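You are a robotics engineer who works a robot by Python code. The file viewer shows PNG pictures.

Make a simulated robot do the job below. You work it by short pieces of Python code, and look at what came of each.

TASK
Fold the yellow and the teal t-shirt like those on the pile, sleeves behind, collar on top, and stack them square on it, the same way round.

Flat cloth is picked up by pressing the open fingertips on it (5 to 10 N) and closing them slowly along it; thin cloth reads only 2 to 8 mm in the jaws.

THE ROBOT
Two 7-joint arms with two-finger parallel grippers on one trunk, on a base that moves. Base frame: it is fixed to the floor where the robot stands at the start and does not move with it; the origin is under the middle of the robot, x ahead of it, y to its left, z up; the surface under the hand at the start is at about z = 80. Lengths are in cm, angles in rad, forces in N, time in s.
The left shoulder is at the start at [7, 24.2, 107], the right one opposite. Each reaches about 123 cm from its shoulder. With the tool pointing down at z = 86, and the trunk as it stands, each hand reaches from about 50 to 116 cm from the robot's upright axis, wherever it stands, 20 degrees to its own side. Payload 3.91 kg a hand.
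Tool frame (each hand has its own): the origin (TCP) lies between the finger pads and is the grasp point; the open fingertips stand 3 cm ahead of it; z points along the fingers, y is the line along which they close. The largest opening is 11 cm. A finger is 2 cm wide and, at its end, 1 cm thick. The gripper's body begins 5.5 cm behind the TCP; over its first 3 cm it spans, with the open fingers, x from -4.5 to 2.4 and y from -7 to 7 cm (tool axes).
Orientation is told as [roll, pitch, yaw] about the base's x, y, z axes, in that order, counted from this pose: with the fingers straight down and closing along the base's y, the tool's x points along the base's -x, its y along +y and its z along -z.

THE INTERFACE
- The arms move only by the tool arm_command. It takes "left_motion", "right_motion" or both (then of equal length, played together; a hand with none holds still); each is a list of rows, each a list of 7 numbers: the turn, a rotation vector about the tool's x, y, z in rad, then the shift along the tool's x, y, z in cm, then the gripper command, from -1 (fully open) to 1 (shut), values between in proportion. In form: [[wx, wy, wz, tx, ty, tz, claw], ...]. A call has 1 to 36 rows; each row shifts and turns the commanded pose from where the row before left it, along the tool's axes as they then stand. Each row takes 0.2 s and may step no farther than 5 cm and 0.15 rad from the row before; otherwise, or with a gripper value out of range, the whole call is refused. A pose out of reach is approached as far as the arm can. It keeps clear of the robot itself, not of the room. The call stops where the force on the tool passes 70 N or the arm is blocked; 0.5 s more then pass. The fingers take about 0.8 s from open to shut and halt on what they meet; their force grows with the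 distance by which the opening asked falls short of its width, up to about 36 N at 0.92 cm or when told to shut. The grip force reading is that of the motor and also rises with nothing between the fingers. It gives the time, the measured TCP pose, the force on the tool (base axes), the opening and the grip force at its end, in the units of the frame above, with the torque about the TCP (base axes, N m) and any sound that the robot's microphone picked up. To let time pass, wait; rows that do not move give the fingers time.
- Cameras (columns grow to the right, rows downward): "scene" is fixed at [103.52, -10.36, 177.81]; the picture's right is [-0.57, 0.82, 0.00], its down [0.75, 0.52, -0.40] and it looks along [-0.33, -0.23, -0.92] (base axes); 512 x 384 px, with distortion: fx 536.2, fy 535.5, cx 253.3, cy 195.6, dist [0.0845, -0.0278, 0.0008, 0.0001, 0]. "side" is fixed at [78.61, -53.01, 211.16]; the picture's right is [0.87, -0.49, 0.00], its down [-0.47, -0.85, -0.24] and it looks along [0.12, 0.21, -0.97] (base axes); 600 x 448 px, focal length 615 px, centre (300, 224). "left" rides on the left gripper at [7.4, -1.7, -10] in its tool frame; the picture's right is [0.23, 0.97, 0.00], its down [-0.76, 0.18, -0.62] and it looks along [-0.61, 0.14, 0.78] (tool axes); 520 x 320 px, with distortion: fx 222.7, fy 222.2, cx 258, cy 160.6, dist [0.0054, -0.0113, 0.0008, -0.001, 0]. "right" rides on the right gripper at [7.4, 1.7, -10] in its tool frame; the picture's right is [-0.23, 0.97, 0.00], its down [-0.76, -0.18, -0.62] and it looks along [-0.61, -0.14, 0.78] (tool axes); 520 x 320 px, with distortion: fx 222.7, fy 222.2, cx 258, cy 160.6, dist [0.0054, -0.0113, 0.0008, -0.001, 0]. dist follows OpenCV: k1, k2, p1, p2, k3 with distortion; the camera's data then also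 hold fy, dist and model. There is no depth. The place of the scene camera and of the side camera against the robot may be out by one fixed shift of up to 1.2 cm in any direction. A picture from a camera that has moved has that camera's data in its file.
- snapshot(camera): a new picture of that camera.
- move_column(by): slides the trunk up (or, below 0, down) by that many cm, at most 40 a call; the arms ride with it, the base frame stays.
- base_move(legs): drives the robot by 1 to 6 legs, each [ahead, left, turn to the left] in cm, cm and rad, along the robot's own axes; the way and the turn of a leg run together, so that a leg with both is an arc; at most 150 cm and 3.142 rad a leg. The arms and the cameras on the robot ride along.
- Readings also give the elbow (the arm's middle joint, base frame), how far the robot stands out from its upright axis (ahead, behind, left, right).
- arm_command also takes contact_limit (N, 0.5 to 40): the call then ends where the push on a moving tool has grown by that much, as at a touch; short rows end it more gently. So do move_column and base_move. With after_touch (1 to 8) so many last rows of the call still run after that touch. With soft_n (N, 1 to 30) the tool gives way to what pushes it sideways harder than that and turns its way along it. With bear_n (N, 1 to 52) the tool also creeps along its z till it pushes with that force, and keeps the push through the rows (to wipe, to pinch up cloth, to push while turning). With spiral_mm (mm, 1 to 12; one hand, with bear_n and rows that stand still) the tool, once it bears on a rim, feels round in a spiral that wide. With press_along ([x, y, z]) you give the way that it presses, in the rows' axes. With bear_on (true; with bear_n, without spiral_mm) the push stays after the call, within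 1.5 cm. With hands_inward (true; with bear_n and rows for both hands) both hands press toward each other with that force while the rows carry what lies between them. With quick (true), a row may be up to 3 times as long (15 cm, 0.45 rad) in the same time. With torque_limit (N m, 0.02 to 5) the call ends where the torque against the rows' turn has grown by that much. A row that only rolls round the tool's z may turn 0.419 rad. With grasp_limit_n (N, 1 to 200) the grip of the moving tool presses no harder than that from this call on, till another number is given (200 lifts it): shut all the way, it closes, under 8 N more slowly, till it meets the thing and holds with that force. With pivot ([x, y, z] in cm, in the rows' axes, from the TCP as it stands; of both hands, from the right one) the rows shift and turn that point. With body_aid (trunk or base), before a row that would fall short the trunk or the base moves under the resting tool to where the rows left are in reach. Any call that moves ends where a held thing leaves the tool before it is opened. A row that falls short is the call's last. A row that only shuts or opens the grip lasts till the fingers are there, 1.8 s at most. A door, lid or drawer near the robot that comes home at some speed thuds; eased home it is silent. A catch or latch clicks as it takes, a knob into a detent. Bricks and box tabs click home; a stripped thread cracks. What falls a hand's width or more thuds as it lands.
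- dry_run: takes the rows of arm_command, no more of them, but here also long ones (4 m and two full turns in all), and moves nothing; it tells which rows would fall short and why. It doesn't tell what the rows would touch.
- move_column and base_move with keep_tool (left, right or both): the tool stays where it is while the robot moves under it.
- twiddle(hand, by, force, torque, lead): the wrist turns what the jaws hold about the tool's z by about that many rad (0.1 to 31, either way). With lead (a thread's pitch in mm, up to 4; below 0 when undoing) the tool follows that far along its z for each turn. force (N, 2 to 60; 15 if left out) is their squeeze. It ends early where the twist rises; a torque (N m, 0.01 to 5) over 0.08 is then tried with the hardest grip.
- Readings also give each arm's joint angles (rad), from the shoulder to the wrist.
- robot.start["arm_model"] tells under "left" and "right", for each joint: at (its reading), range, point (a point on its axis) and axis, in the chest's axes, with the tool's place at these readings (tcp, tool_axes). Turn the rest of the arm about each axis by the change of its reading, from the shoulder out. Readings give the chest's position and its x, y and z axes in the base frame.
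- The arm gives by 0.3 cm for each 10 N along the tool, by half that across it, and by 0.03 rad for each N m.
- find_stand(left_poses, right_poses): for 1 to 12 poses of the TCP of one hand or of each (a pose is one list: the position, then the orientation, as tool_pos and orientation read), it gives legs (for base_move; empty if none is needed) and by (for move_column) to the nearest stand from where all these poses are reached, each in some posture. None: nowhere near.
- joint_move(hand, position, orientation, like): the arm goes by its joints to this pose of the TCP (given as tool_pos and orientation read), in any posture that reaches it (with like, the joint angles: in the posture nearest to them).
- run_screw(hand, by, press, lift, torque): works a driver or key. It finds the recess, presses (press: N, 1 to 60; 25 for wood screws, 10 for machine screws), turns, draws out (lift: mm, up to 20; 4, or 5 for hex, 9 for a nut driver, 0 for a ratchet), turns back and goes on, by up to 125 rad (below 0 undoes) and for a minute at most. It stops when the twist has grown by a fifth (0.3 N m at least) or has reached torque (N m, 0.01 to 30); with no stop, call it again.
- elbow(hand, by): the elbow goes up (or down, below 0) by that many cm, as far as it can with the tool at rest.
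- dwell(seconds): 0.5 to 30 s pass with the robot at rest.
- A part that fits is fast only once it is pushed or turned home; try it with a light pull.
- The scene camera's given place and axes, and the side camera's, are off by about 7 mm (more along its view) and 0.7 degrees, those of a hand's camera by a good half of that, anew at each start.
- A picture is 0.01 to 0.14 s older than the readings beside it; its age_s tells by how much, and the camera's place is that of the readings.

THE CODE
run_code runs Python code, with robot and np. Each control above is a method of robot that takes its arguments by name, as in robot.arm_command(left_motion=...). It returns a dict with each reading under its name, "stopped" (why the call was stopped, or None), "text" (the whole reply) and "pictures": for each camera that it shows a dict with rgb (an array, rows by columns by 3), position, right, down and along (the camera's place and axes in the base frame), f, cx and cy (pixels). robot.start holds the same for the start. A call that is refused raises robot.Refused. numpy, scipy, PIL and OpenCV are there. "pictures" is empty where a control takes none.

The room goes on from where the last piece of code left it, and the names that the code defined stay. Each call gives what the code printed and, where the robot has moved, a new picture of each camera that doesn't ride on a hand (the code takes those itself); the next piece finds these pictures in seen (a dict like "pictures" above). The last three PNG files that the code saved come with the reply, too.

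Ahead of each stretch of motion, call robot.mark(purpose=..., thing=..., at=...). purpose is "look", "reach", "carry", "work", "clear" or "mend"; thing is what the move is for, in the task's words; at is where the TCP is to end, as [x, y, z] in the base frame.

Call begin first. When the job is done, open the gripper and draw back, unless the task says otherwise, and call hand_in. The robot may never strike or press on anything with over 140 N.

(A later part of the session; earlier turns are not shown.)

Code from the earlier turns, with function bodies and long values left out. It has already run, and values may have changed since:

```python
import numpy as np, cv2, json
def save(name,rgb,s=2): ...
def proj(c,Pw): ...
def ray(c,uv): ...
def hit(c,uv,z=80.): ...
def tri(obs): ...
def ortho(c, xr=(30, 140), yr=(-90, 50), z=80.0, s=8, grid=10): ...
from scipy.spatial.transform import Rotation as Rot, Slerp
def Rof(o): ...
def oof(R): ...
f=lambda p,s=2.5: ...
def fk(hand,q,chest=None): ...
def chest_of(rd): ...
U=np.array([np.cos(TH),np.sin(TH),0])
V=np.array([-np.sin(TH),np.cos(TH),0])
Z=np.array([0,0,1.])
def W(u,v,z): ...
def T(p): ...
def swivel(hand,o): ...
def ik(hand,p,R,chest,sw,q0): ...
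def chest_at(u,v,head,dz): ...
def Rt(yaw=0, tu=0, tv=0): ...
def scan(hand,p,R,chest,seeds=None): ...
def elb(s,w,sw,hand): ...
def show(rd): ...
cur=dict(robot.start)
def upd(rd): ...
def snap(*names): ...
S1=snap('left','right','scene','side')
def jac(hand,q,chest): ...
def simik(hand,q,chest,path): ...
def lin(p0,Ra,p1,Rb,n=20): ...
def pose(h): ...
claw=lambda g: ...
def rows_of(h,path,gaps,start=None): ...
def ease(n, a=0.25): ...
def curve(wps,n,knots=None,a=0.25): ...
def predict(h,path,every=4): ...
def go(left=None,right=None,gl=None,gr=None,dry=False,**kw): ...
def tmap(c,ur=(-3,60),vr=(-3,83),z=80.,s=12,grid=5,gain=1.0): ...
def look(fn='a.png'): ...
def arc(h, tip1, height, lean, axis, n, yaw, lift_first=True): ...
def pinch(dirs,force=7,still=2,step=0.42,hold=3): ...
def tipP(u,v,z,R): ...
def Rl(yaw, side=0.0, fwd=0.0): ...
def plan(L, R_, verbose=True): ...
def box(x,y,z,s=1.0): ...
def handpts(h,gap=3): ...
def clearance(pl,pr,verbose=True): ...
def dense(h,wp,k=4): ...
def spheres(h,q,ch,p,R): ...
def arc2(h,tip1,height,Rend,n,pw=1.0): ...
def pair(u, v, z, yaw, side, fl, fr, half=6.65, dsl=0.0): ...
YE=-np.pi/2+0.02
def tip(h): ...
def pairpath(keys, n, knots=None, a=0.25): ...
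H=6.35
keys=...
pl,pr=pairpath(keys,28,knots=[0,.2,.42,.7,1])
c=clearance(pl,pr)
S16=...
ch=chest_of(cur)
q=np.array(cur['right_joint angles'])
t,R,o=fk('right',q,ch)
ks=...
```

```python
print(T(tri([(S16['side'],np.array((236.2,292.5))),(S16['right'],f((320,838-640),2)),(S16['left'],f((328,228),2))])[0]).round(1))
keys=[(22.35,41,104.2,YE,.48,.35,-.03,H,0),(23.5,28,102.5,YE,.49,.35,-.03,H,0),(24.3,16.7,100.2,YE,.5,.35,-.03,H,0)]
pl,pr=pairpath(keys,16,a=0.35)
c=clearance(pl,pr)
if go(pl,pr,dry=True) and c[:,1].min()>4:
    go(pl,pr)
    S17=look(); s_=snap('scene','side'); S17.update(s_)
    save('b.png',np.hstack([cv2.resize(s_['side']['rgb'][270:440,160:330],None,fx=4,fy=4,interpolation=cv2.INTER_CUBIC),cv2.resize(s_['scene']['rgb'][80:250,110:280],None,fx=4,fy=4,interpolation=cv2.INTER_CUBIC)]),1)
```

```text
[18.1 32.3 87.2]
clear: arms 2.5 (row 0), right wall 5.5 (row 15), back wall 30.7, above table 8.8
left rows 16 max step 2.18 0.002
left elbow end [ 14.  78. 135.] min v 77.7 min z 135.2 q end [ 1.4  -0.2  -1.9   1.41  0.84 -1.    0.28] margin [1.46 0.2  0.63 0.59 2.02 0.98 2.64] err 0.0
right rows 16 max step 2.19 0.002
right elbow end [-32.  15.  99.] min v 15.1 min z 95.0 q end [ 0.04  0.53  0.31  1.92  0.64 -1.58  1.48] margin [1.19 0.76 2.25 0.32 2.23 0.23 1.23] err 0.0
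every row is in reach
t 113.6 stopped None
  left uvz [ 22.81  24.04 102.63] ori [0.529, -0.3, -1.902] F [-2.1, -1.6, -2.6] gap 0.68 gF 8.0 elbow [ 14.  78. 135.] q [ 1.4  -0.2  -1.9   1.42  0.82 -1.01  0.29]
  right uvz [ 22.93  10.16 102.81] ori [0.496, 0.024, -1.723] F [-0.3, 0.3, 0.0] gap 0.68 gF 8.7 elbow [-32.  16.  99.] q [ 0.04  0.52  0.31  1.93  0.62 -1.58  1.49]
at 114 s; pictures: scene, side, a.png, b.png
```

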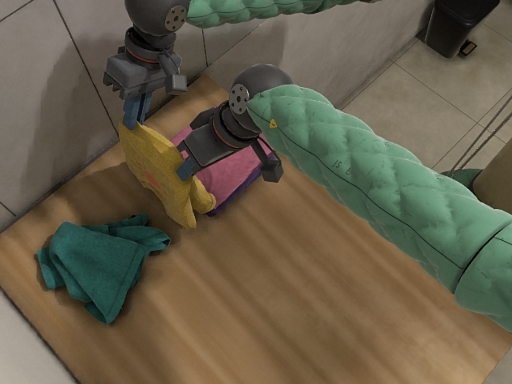

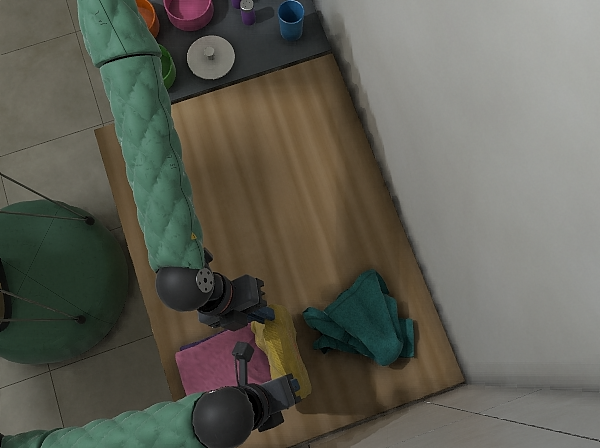

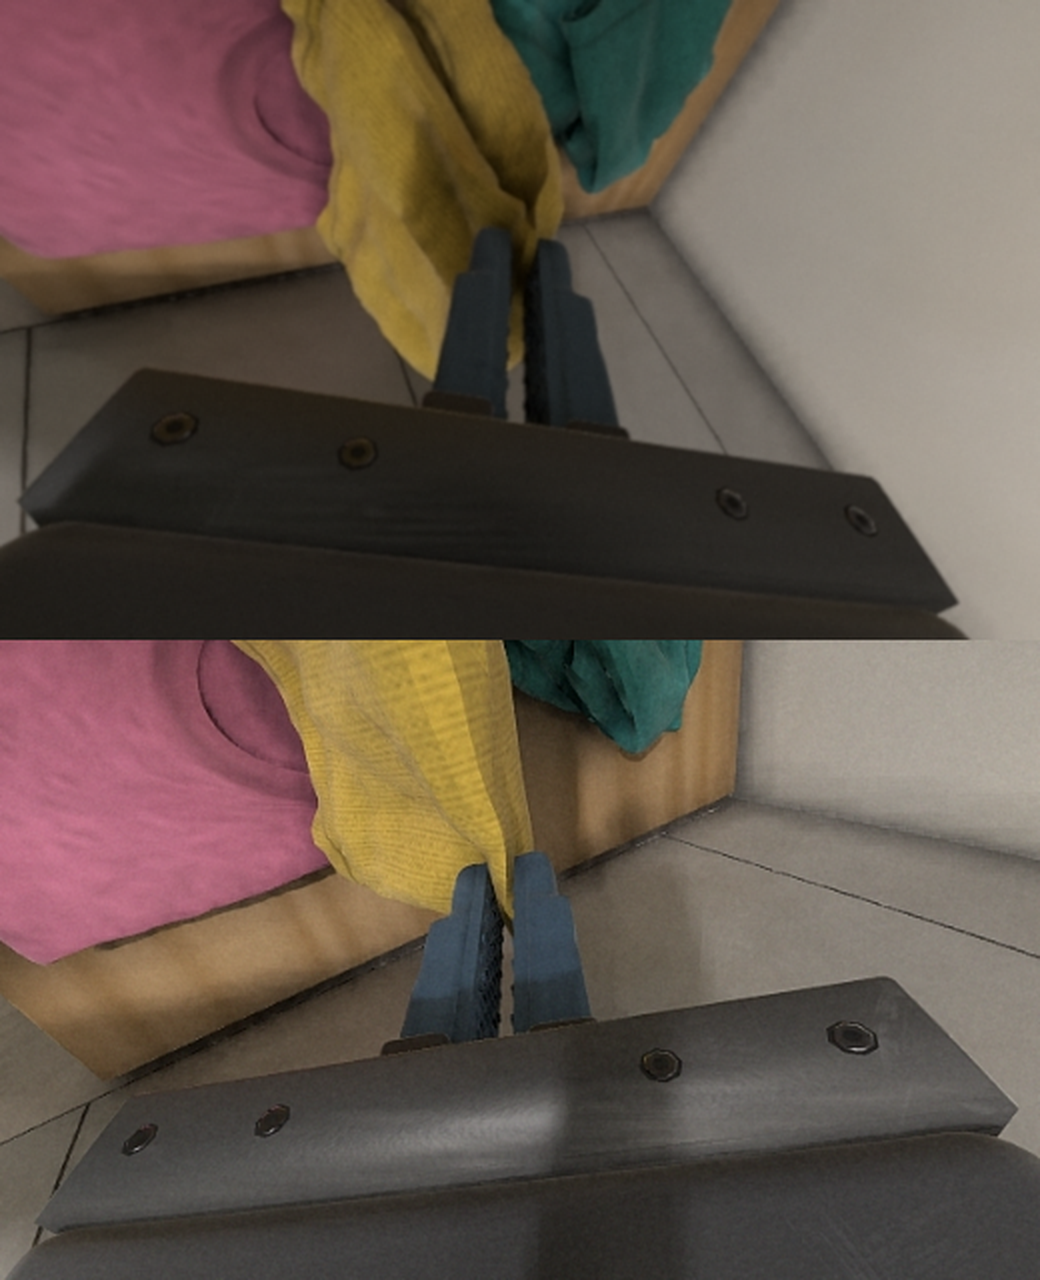

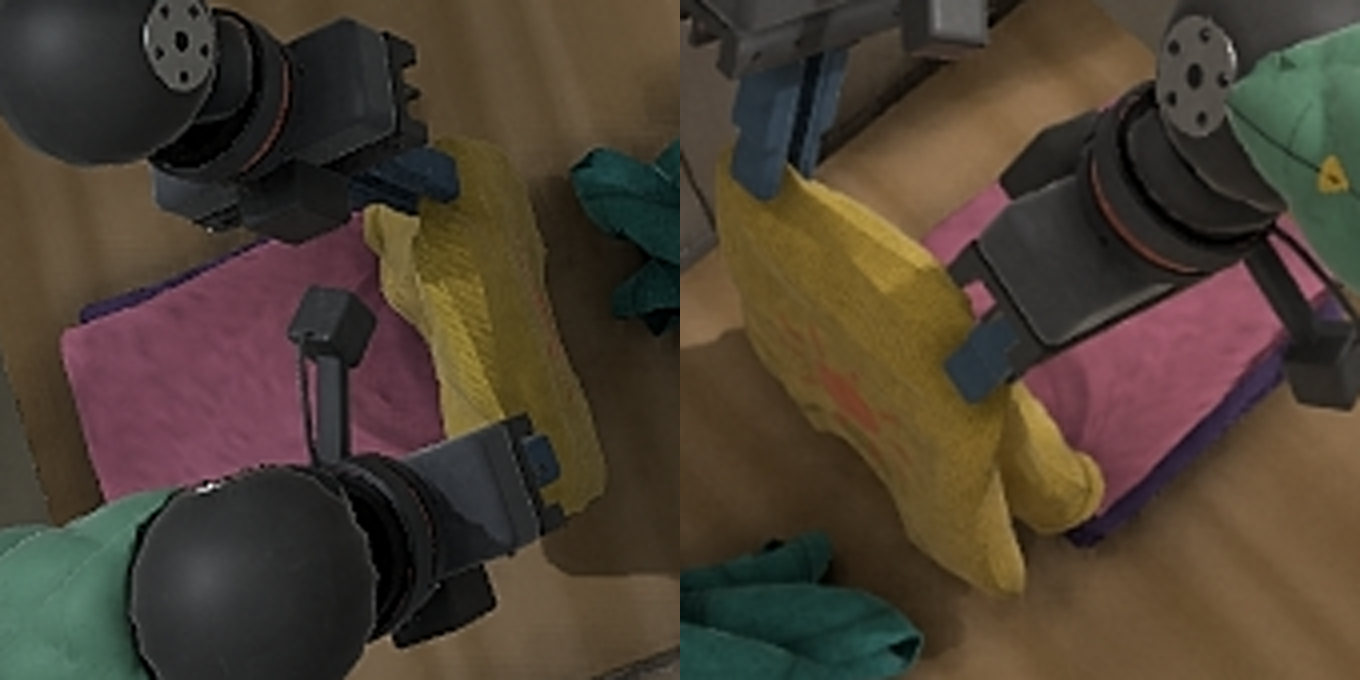

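```python
for nm,obs in [('hem L',[(S17['scene'],np.array((211.2,207.))),(S17['side'],np.array((254.,324.))),(S17['left'],f((292,10),2))]),('hem L2',[(S17['scene'],np.array((211.2,207.))),(S17['side'],np.array((254.,324.)))]),('sh L',[(S17['scene'],np.array((193,227.5))),(S17['side'],np.array((283,307.)))]),('hem R',[(S17['right'],f((316,838-640),2)),(S17['left'],f((322,226),2))])]:
    p,e=tri(obs); print(nm,T(p).round(1),e)
print(tip('left').round(1),tip('right').round(1))
save('a.png',np.hstack([tmap(S17['left'],(-2,30),(2,32),82.8,20,2),tmap(S17['right'],(-2,30),(2,32),82.8,20,2)]),1)
```

```text
hem L [20.6 24.  84.3] [array([-1.5, -7.5]), array([ 1.4, -0.2]), array([  2.2, -18.2])]
hem L2 [20.4 24.3 81. ] [array([ 1.3, -0.5]), array([1.3, 0.1])]
sh L [26.8 25.6 83.6] [array([-1.4,  0.6]), array([-1.3, -0.1])]
hem R [19.5 10.9 86.5] [array([ 1. , -0.5]), array([-0.9,  0.2])]
[ 24.2  23.1 100.2] [ 24.4  10.3 100.2]
at 114 s; pictures: a.png
```

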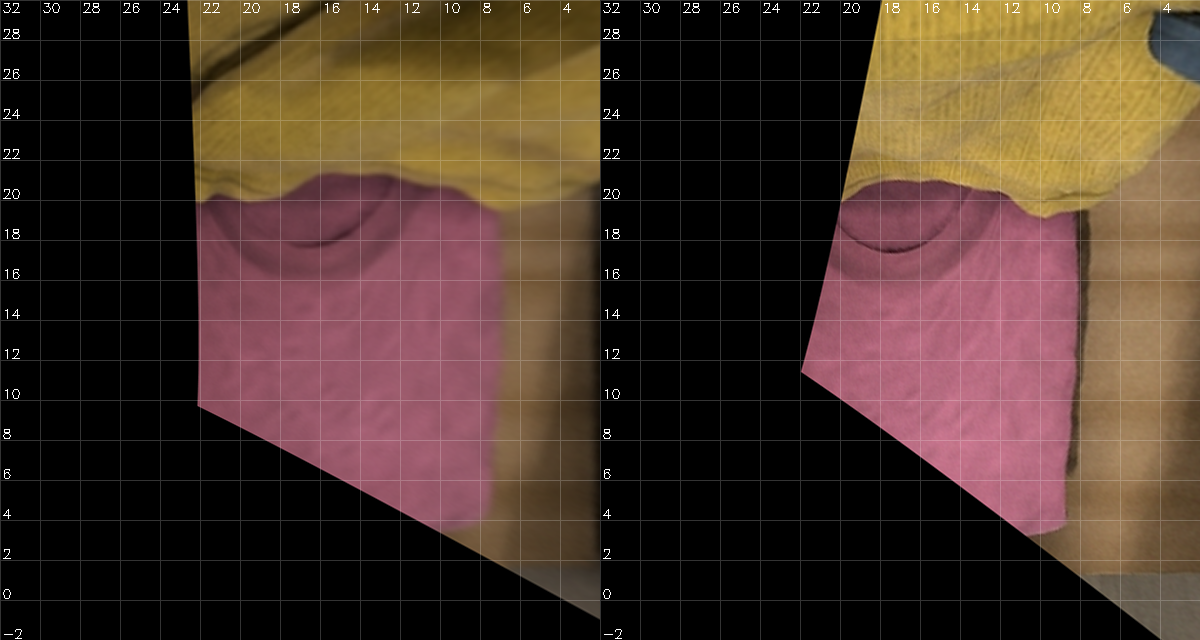

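```python
K=lambda u,z,s,v=16.7:(u,v,z,YE,s,.35,-.03,H,0)
keys=[K(24.3,100.2,.5),K(24.2,97.8,.5),K(21,97.1,.5),K(17,96.1,.53),K(12.5,93.4,.6,16.65),K(8.8,89.6,.68,16.6),K(6.8,86.6,.73,16.55)]
kn=np.r_[0,np.cumsum([np.hypot(a[0]-b[0],a[2]-b[2]) for a,b in zip(keys,keys[1:])])]
pl,pr=pairpath(keys,20,knots=kn,a=0.2)
c=clearance(pl,pr)
if go(pl,pr,dry=True) and c[:,1].min()>4:
    go(pl,pr)
    S18=look(); s_=snap('scene','side'); S18.update(s_)
    save('b.png',np.hstack([tmap(s_['side'],(-4,32),(0,34),84,18,2,1.3),tmap(s_['scene'],(-4,32),(0,34),84,18,2,1.1)]),1)
```

```text
clear: arms 2.6 (row 0), right wall 5.2 (row 19), back wall 30.7, above table 7.3
left rows 20 max step 1.71 0.022
left elbow end [  9.  72. 125.] min v 71.6 min z 125.2 q end [ 1.2  -0.32 -2.14  1.53  0.35 -1.25  0.67] margin [1.57 0.08 0.43 0.95 2.03 0.76 2.33] err 0.0
right rows 20 max step 1.71 0.022
right elbow end [-55.  25.  97.] min v 14.9 min z 96.5 q end [-0.42  0.3   0.52  2.05  0.73 -1.1   1.2 ] margin [0.73 0.7  2.04 0.44 2.14 0.43 1.52] err 0.0
every row is in reach
t 118.6 stopped None
  left uvz [ 4.74 23.82 88.74] ori [0.757, -0.26, -1.97] F [-2.2, -1.8, -3.1] gap 0.68 gF 7.7 elbow [  7.  76. 118.] q [ 1.06 -0.25 -2.01  1.52  0.24 -1.29  0.51]
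  right uvz [ 4.98  9.96 88.84] ori [0.731, 0.024, -1.703] F [-0.2, 0.2, 0.1] gap 0.68 gF 8.6 elbow [-55.  26.  97.] q [-0.41  0.3   0.52  2.03  0.74 -1.09  1.18]
at 119 s; pictures: scene, side, a.png, b.png
```

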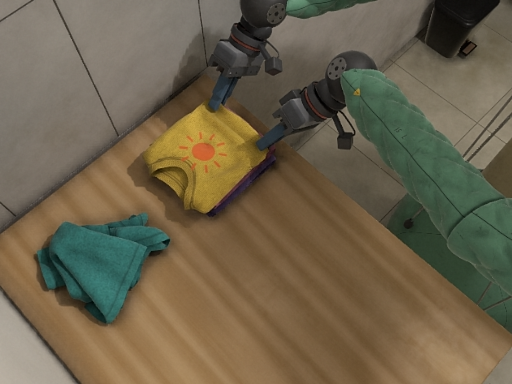

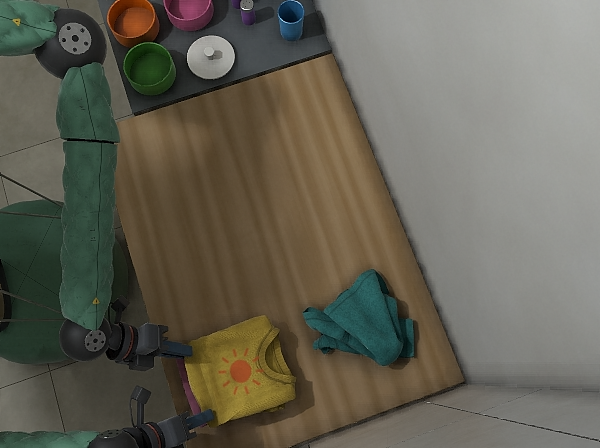

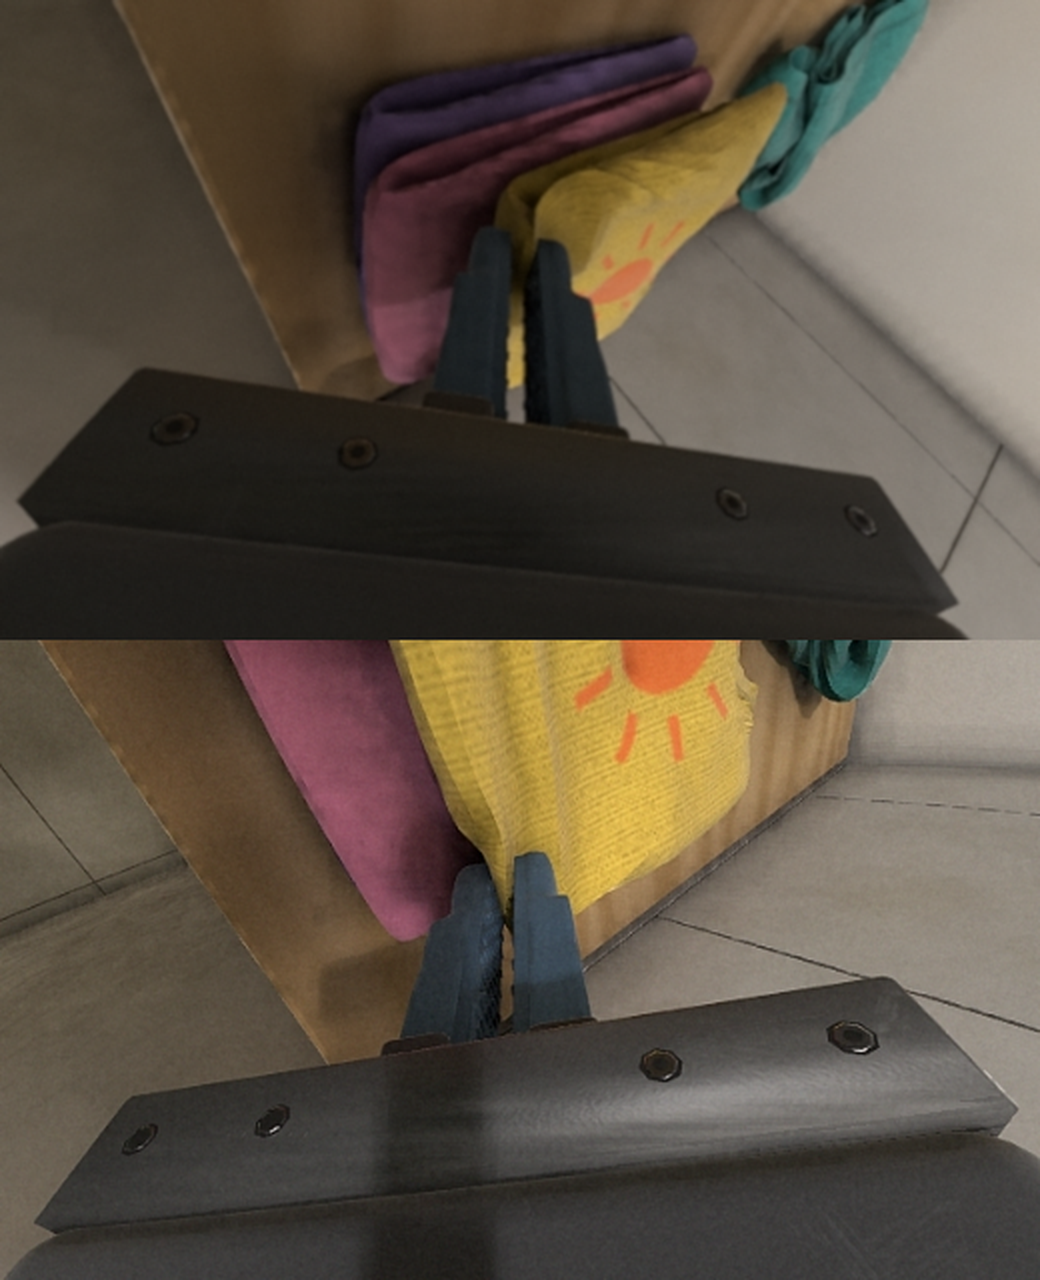

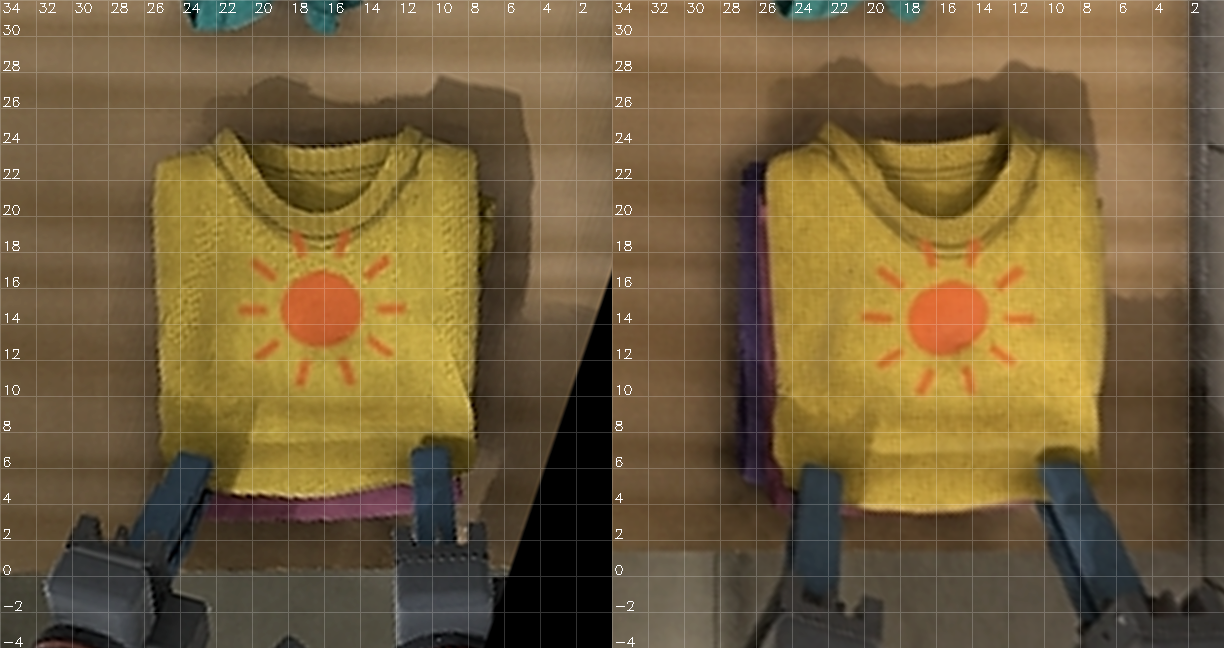

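```python
keys=[K(6.8,86.6,.73,16.55),K(5.4,86.0,.76,16.45),K(4.7,84.7,.78,16.4)]
pl,pr=pairpath(keys,8,a=0.35)
if go(pl,pr,dry=True):
    go(pl,pr)
    s_=snap('scene','side')
    save('b.png',np.hstack([tmap(s_['side'],(-4,32),(0,34),84,18,2,1.3),tmap(s_['scene'],(-4,32),(0,34),84,18,2,1.1)]),1)
    S19=look()
```

```text
left rows 8 max step 0.53 0.011
left elbow end [  5.  74. 117.] min v 74.2 min z 117.4 q end [ 1.03 -0.27 -2.05  1.51  0.17 -1.32  0.54] margin [1.91 0.13 0.52 0.99 2.62 0.68 2.46] err 0.0
right rows 8 max step 0.55 0.01
right elbow end [-58.  27.  97.] min v 25.3 min z 96.4 q end [-0.46  0.26  0.54  2.02  0.77 -1.01  1.13] margin [0.69 0.66 2.03 0.47 2.09 0.91 1.81] err 0.0
every row is in reach
t 120.8 stopped None
  left uvz [ 2.54 23.81 86.88] ori [0.815, -0.246, -1.986] F [-2.0, -2.1, 2.1] gap 0.68 gF 8.7 elbow [  4.  76. 115.] q [ 0.98 -0.25 -2.    1.5   0.12 -1.34  0.48]
  right uvz [ 2.65  9.96 86.82] ori [0.778, 0.021, -1.709] F [0.1, 0.5, 2.7] gap 0.7 gF 9.8 elbow [-58.  28.  97.] q [-0.46  0.26  0.54  2.02  0.78 -1.    1.12]
at 122 s; pictures: scene, side, b.png, a.png
```

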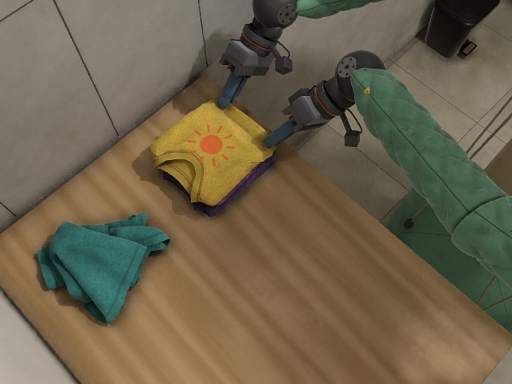

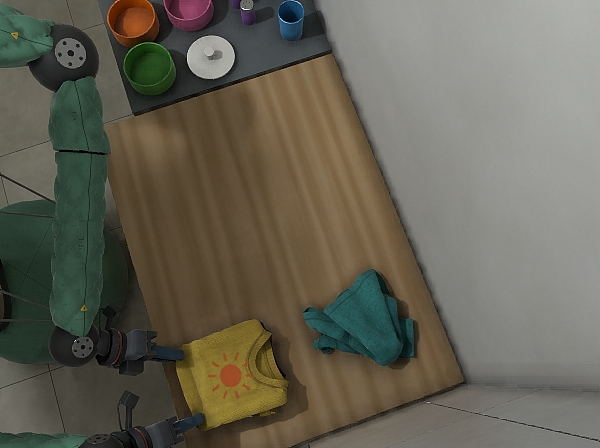

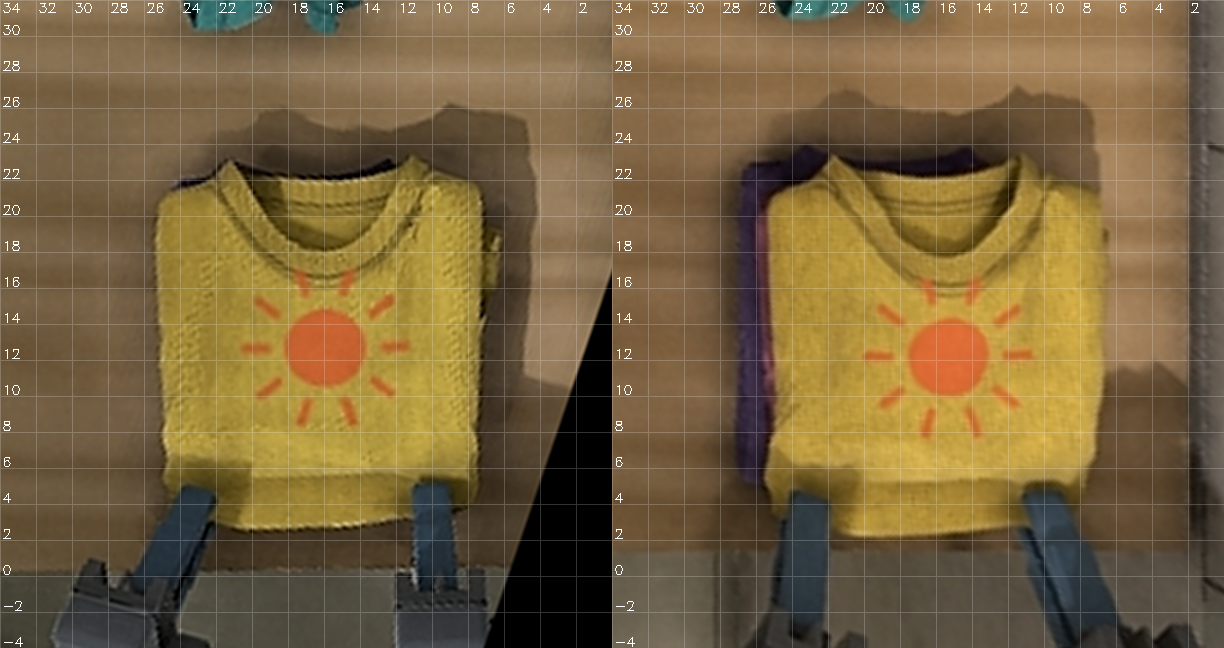

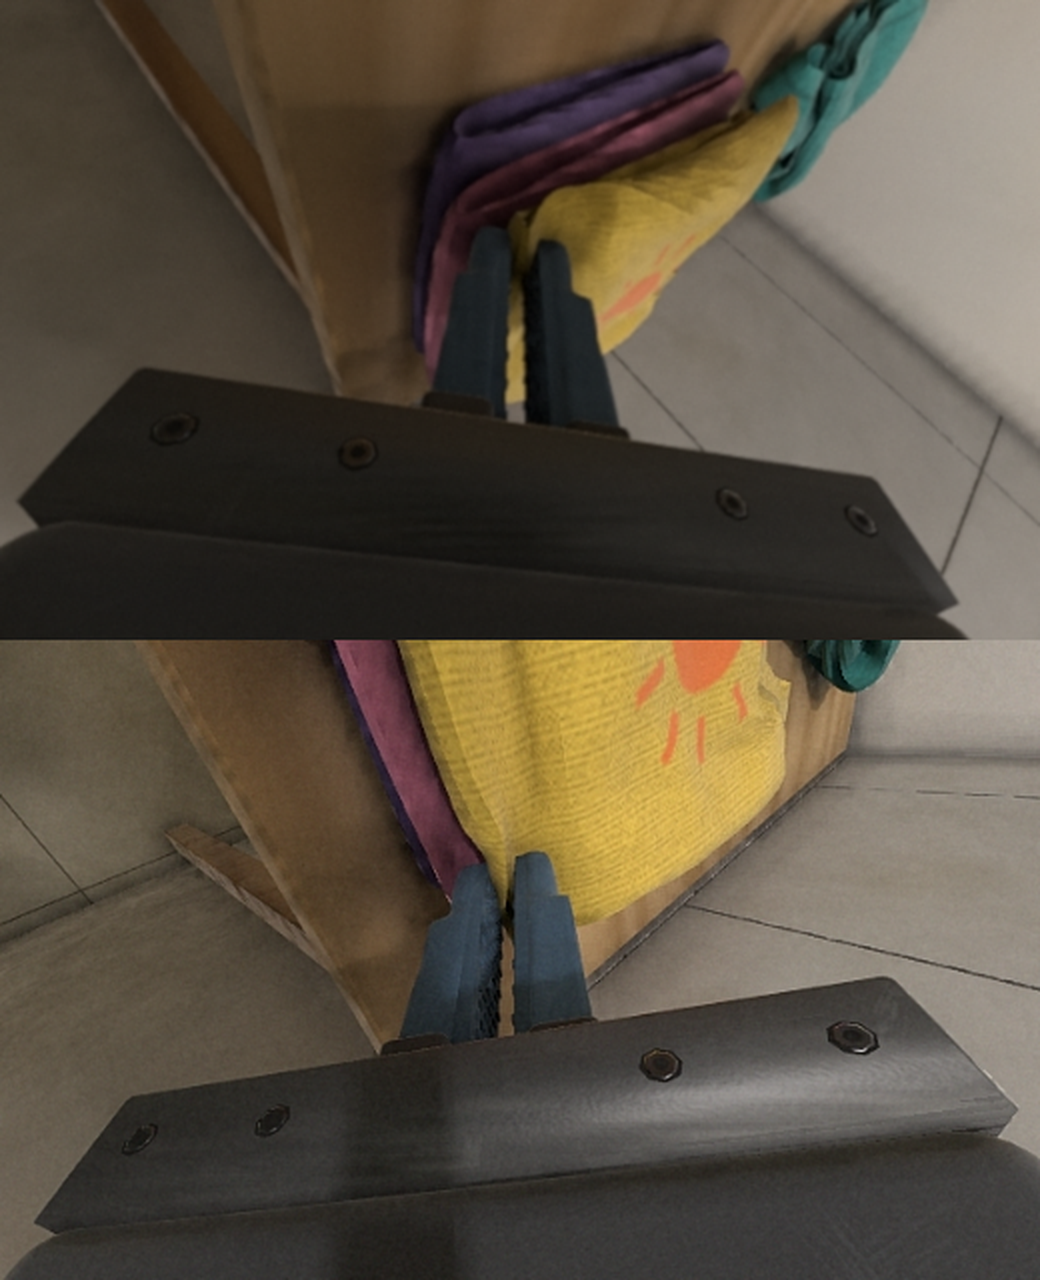

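```python
def release_back(dz=(0.5,0.9,1.2,1.3),gaps=(0.0,1.6,2.4,2.8)):
    out=[]
    for h in('left','right'):
        p,R=pose(h); a=[(p+z*Z,R) for z in dz]; b=a[-1][0]
        out.append(a+curve([(b,R),(b-3.2*U+0.8*Z,R),(b-4.8*U+4*Z,R),(b-4.8*U+9*Z+1.5*V,R)],10,a=0.3))
    return out[0],out[1],np.r_[gaps,np.full(10,gaps[-1])]
pl,pr,g=release_back()
c=clearance(pl,pr)
if go(pl,pr,g,g,dry=True):
    robot.mark(purpose='clear',thing='yellow t-shirt on the pile',at=list(pr[-1][0]))
    go(pl,pr,g,g)
    s_=snap('scene','side'); S20=look(); S20.update(s_)
    save('b.png',np.hstack([tmap(s_['side'],(-4,32),(0,34),85,18,2,1.3),tmap(s_['scene'],(-4,32),(0,34),85,18,2,1.1)]),1)
    save('c.png',np.hstack([tmap(s_['side'],(27,56),(3,31),82,24,2,2.0),tmap(s_['scene'],(27,56),(3,31),82,24,2,1.7)]),1)
```

```text
clear: arms 2.6 (row 7), right wall 5.1 (row 6), back wall 45.3, above table 5.5
left rows 14 max step 1.72 0.0
left elbow end [  6.  76. 118.] min v 74.7 min z 115.4 q end [ 1.05 -0.23 -1.93  1.74  0.19 -1.53  0.46] margin [1.92 0.14 0.57 0.78 2.67 0.48 2.51] err 0.0
right rows 14 max step 1.72 0.0
right elbow end [-62.  26.  99.] min v 26.1 min z 96.8 q end [-0.55  0.28  0.63  2.25  0.81 -1.14  1.23] margin [0.6  0.66 1.93 0.26 2.04 0.86 1.77] err 0.0
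every row is in reach
t 125.0 stopped None
  left uvz [-2.23 25.3  96.97] ori [0.815, -0.243, -1.984] F [-2.6, -2.0, -3.5] gap 2.79 gF 0.1 elbow [  6.  76. 118.] q [ 1.05 -0.23 -1.94  1.73  0.18 -1.54  0.46]
  right uvz [-2.16 11.48 97.12] ori [0.777, 0.023, -1.712] F [-0.3, 0.3, 0.2] gap 2.77 gF 0.0 elbow [-62.  27. 100.] q [-0.55  0.27  0.64  2.25  0.81 -1.13  1.23]
at 125 s; pictures: scene, side, a.png, b.png, c.png
```

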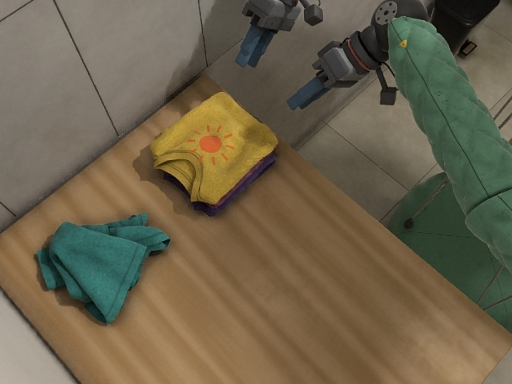

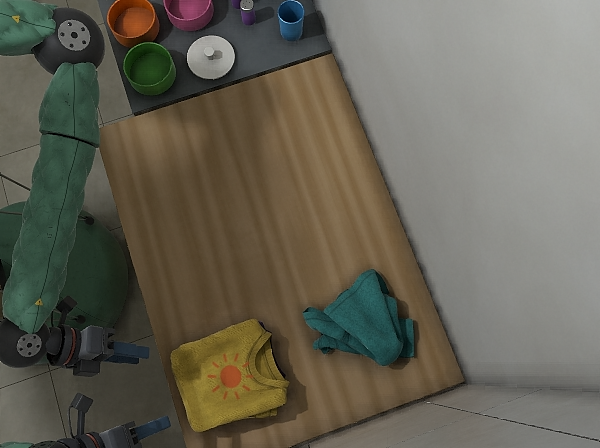

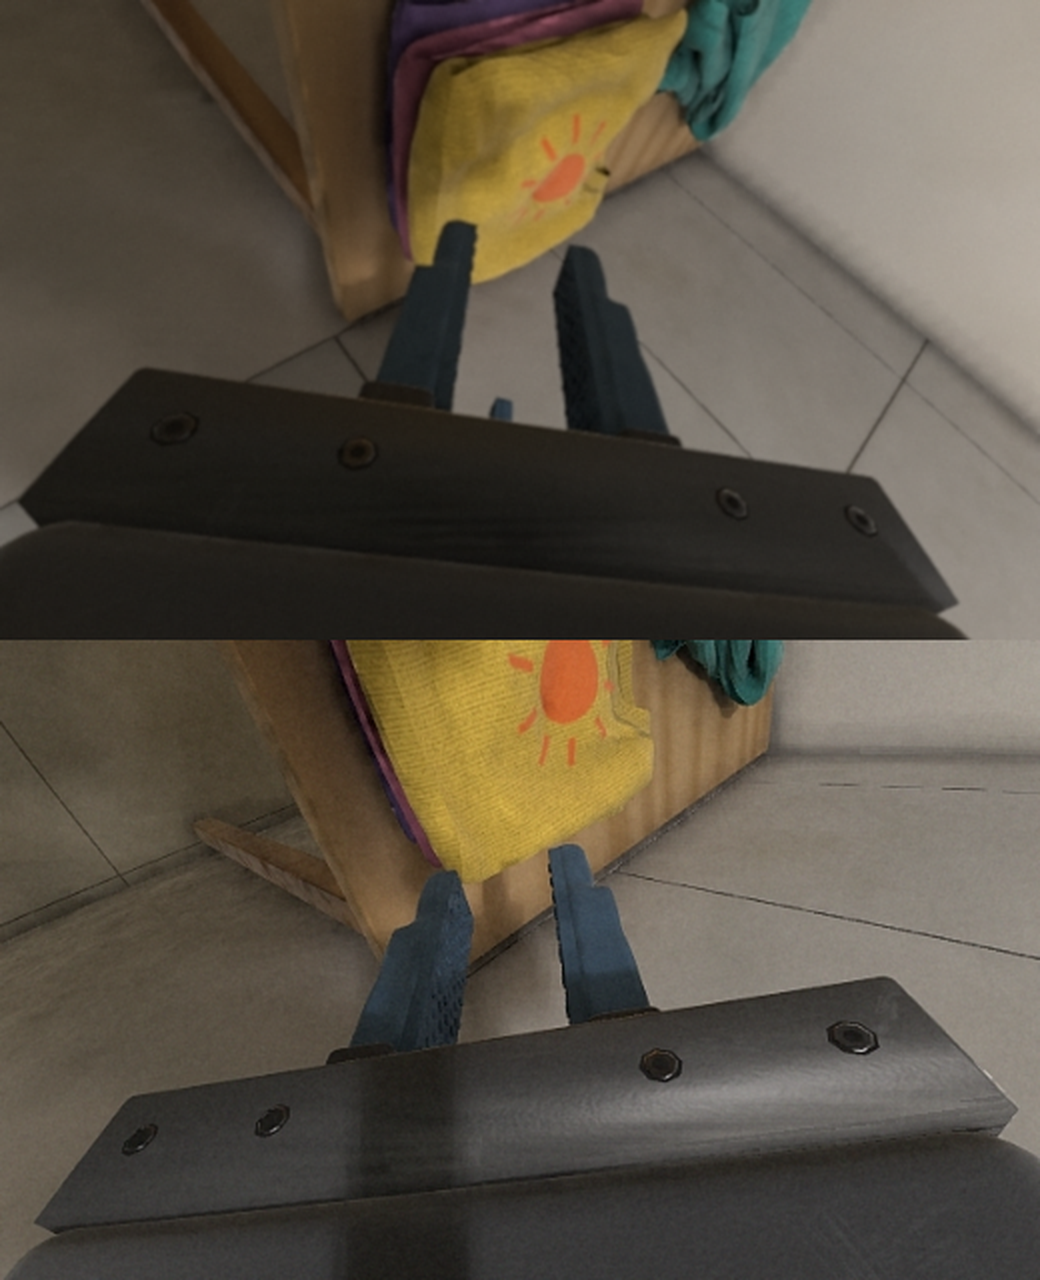

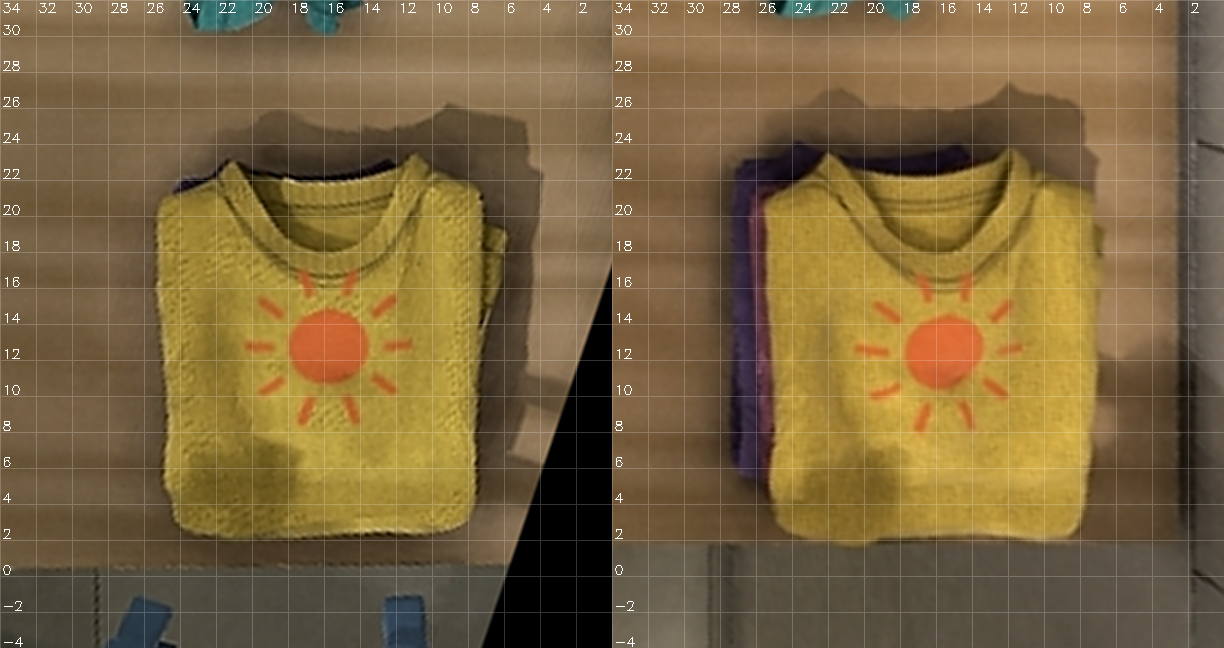

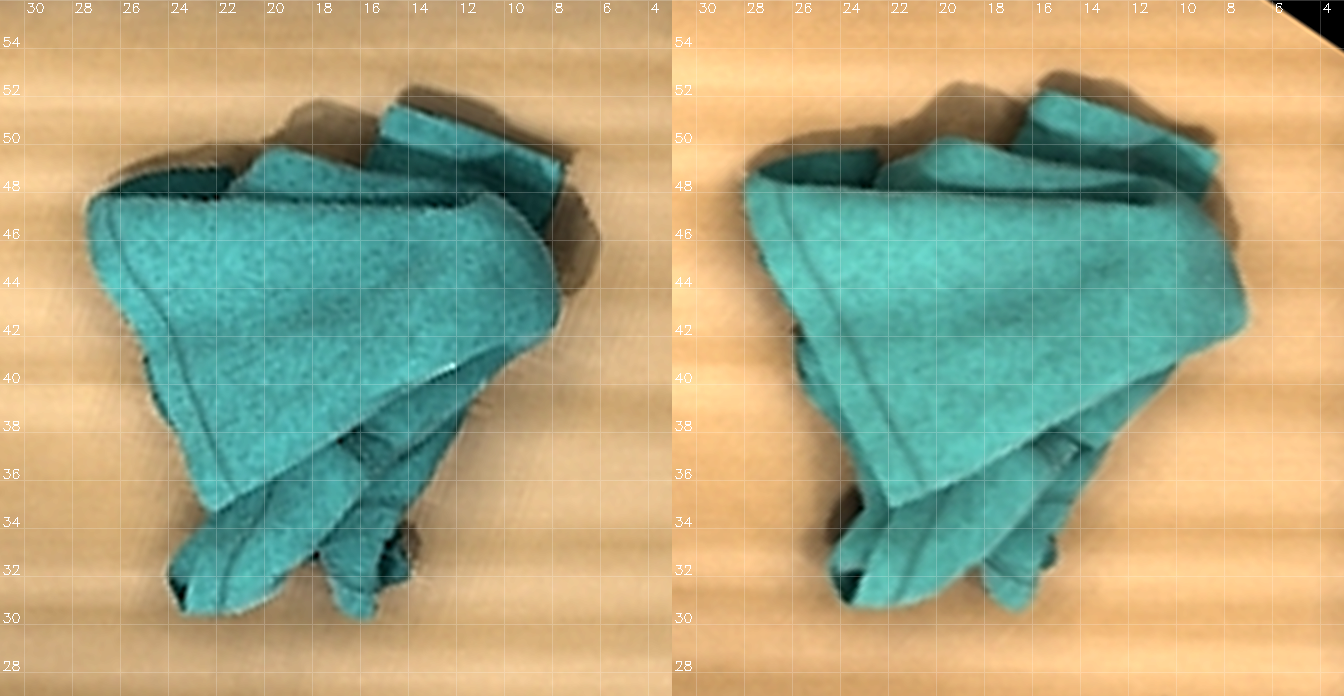

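```python
cu=lambda c,u,v,z: proj(c,W(u,v,z))[0]
p,e=tri([(S20['side'],cu(S20['side'],34.75,22.1,82)),(S20['scene'],cu(S20['scene'],34.9,22.0,82)),(S1['right'],f((795,229))),(S16['right'],f((566,889-640),2))]); print('corner',T(p).round(1),e)
RT1=Rl(0.475,0,0.1); n=28
pr=curve([pose('right'),tipP(14,17,98,Rl(-0.7,0.35,0.25)),tipP(29,20.5,96,Rl(0.2,0.05,0.15)),tipP(35.3,20.8,91,RT1)],n)
pl=curve([pose('left'),(W(7,50,106),Rl(-1.35,0.35,0.7)),(W(20,72,112),Rl(-1.1,0,1.1))],n)
c=clearance(pl,pr); go(pl,pr,np.linspace(2.8,2.8,n),dry=True)
```

```text
corner [34.9 22.1 83.5] [array([ 0.9, -0.9]), array([-1. , -2.2]), array([0.8, 1.8]), array([-2.9, -0.7])]
clear: arms 2.8 (row 0), right wall -2.5 (row 17), back wall 15.8, above table 13.2
left rows 28 max step 2.37 0.05
left elbow end [ -6. 133. 131.] min v 76.2 min z 118.3 q end [ 1.15  0.93 -1.62  2.16  0.69 -0.33  0.52] margin [1.81 0.18 0.63 0.28 2.17 0.48 2.46] err 0.0
right rows 28 max step 1.98 0.093
right elbow end [-16.   7. 111.] min v 2.3 min z 99.3 q end [ 0.5   0.76 -0.5   1.51  0.89 -1.56 -0.16] margin [0.61 0.68 1.93 0.26 1.93 0.41 1.77] err 0.0
every row is in reach
at 125 s; pictures: scene, side
```

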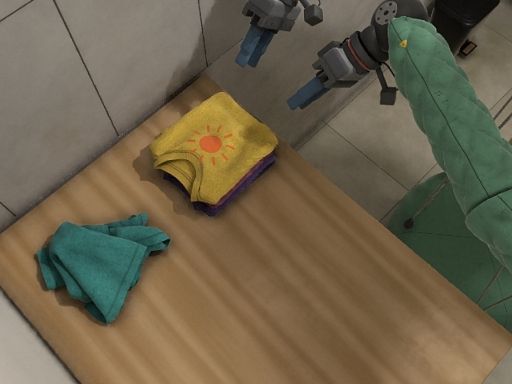

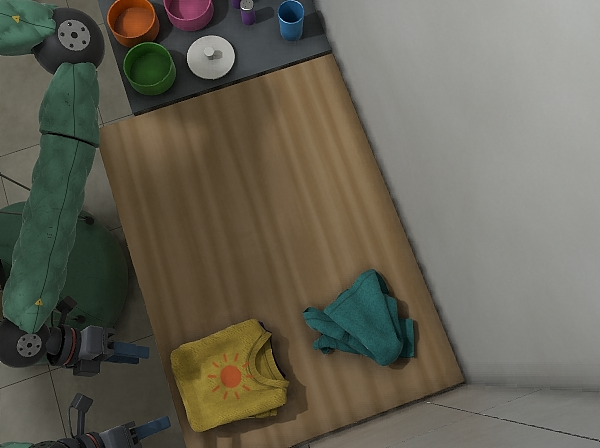

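```python
for yw in (-2.67,-2.45):
    RT1=Rot.from_rotvec(-V*0.1).as_matrix()@Rl(yw)
    pr=curve([pose('right'),tipP(14,16,97,Rl(-1.9,0.45,-0.1)),tipP(29,20,95,Rot.from_rotvec(-V*0.2).as_matrix()@Rl(yw+0.15)),tipP(35.3,20.8,91,RT1)],n)
    c=clearance(pl,pr); go(pl,pr,dry=True)
```

```text
clear: arms 2.7 (row 0), right wall 6.7 (row 0), back wall 12.9, above table 7.5
left rows 28 max step 2.37 0.05
left elbow end [ -6. 133. 131.] min v 76.2 min z 118.3 q end [ 1.15  0.93 -1.62  2.16  0.69 -0.33  0.52] margin [1.81 0.18 0.63 0.28 2.17 0.48 2.46] err 0.0
right rows 28 max step 1.79 0.071
right elbow end [-13.  34.  98.] min v 24.0 min z 93.5 q end [ 0.41  0.15  0.26  1.52  0.06 -1.87  2.4 ] margin [0.61 0.55 1.93 0.26 2.06 0.1  0.61] err 0.0
every row is in reach
clear: arms 2.7 (row 0), right wall 6.7 (row 0), back wall 13.4, above table 7.8
left rows 28 max step 2.37 0.05
left elbow end [ -6. 133. 131.] min v 76.2 min z 118.3 q end [ 1.15  0.93 -1.62  2.16  0.69 -0.33  0.52] margin [1.81 0.18 0.63 0.28 2.17 0.48 2.46] err 0.0
right rows 28 max step 1.78 0.053
right elbow end [-14.  31.  98.] min v 23.9 min z 93.9 q end [ 0.4   0.21  0.2   1.52  0.13 -1.86  2.24] margin [0.61 0.61 1.93 0.26 2.06 0.12 0.76] err 0.0
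every row is in reach
at 125 s; pictures: scene, side
```

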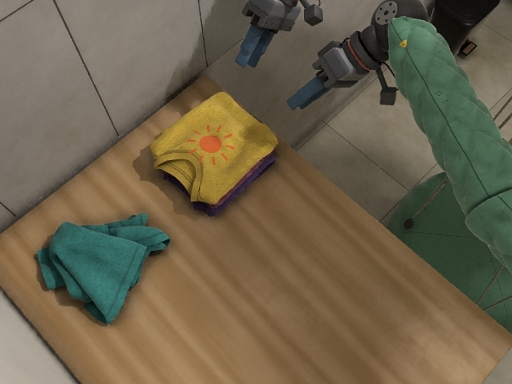

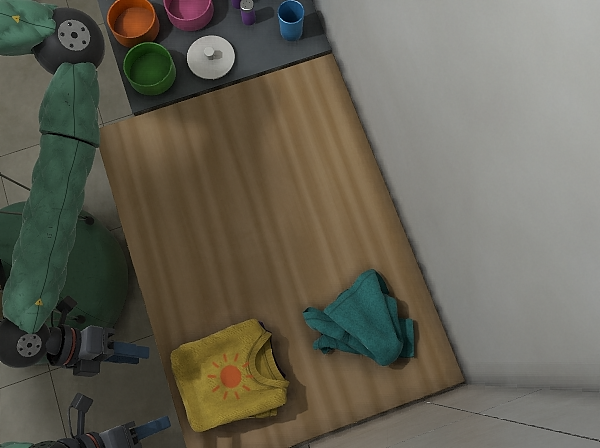

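```python
yw=-2.62
RT1=Rot.from_rotvec(-V*0.1).as_matrix()@Rl(yw)
pr=curve([pose('right'),tipP(14,16,97,Rl(-1.9,0.45,-0.1)),tipP(29,20,95,Rot.from_rotvec(-V*0.2).as_matrix()@Rl(yw+0.15)),tipP(35.5,21,90,RT1)],24)
pl=curve([pose('left'),(W(7,50,106),Rl(-1.35,0.35,0.7)),(W(20,72,112),Rl(-1.1,0,1.1))],24)
c=clearance(pl,pr)
if go(pl,pr,dry=True) and c[:,1].min()>5:
    robot.mark(purpose='reach',thing='teal t-shirt, hem corner',at=list(W(35.5,21,85)))
    go(pl,pr)
    S21=look(); S21.update(snap('scene','side'))
    save('b.png',np.clip(S21['right']['rgb']*1.4,0,255),2.6)
```

```text
clear: arms 2.8 (row 0), right wall 6.8 (row 0), back wall 12.7, above table 7.6
left rows 24 max step 2.76 0.058
left elbow end [ -6. 133. 131.] min v 76.3 min z 118.3 q end [ 1.15  0.93 -1.62  2.16  0.69 -0.33  0.52] margin [1.81 0.18 0.63 0.28 2.17 0.48 2.46] err 0.0
right rows 24 max step 2.13 0.082
right elbow end [-13.  34.  98.] min v 23.9 min z 93.6 q end [ 0.41  0.16  0.24  1.51  0.07 -1.85  2.36] margin [0.61 0.56 1.93 0.26 2.07 0.11 0.64] err 0.0
every row is in reach
t 131.0 stopped None
  left uvz [ 20.03  72.07 111.8 ] ori [0.0, -1.101, -1.278] F [-2.6, -2.4, -5.3] gap 2.79 gF 0.1 elbow [ -6. 133. 130.] q [ 1.13  0.92 -1.58  2.18  0.66 -0.37  0.52]
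  right uvz [35.2  21.06 93.16] ori [0.056, 0.089, -2.794] F [-0.1, 0.1, 0.1] gap 2.77 gF 0.0 elbow [-14.  34.  97.] q [ 0.4   0.16  0.26  1.53  0.08 -1.85  2.35]
at 131 s; pictures: scene, side, a.png, b.png
```

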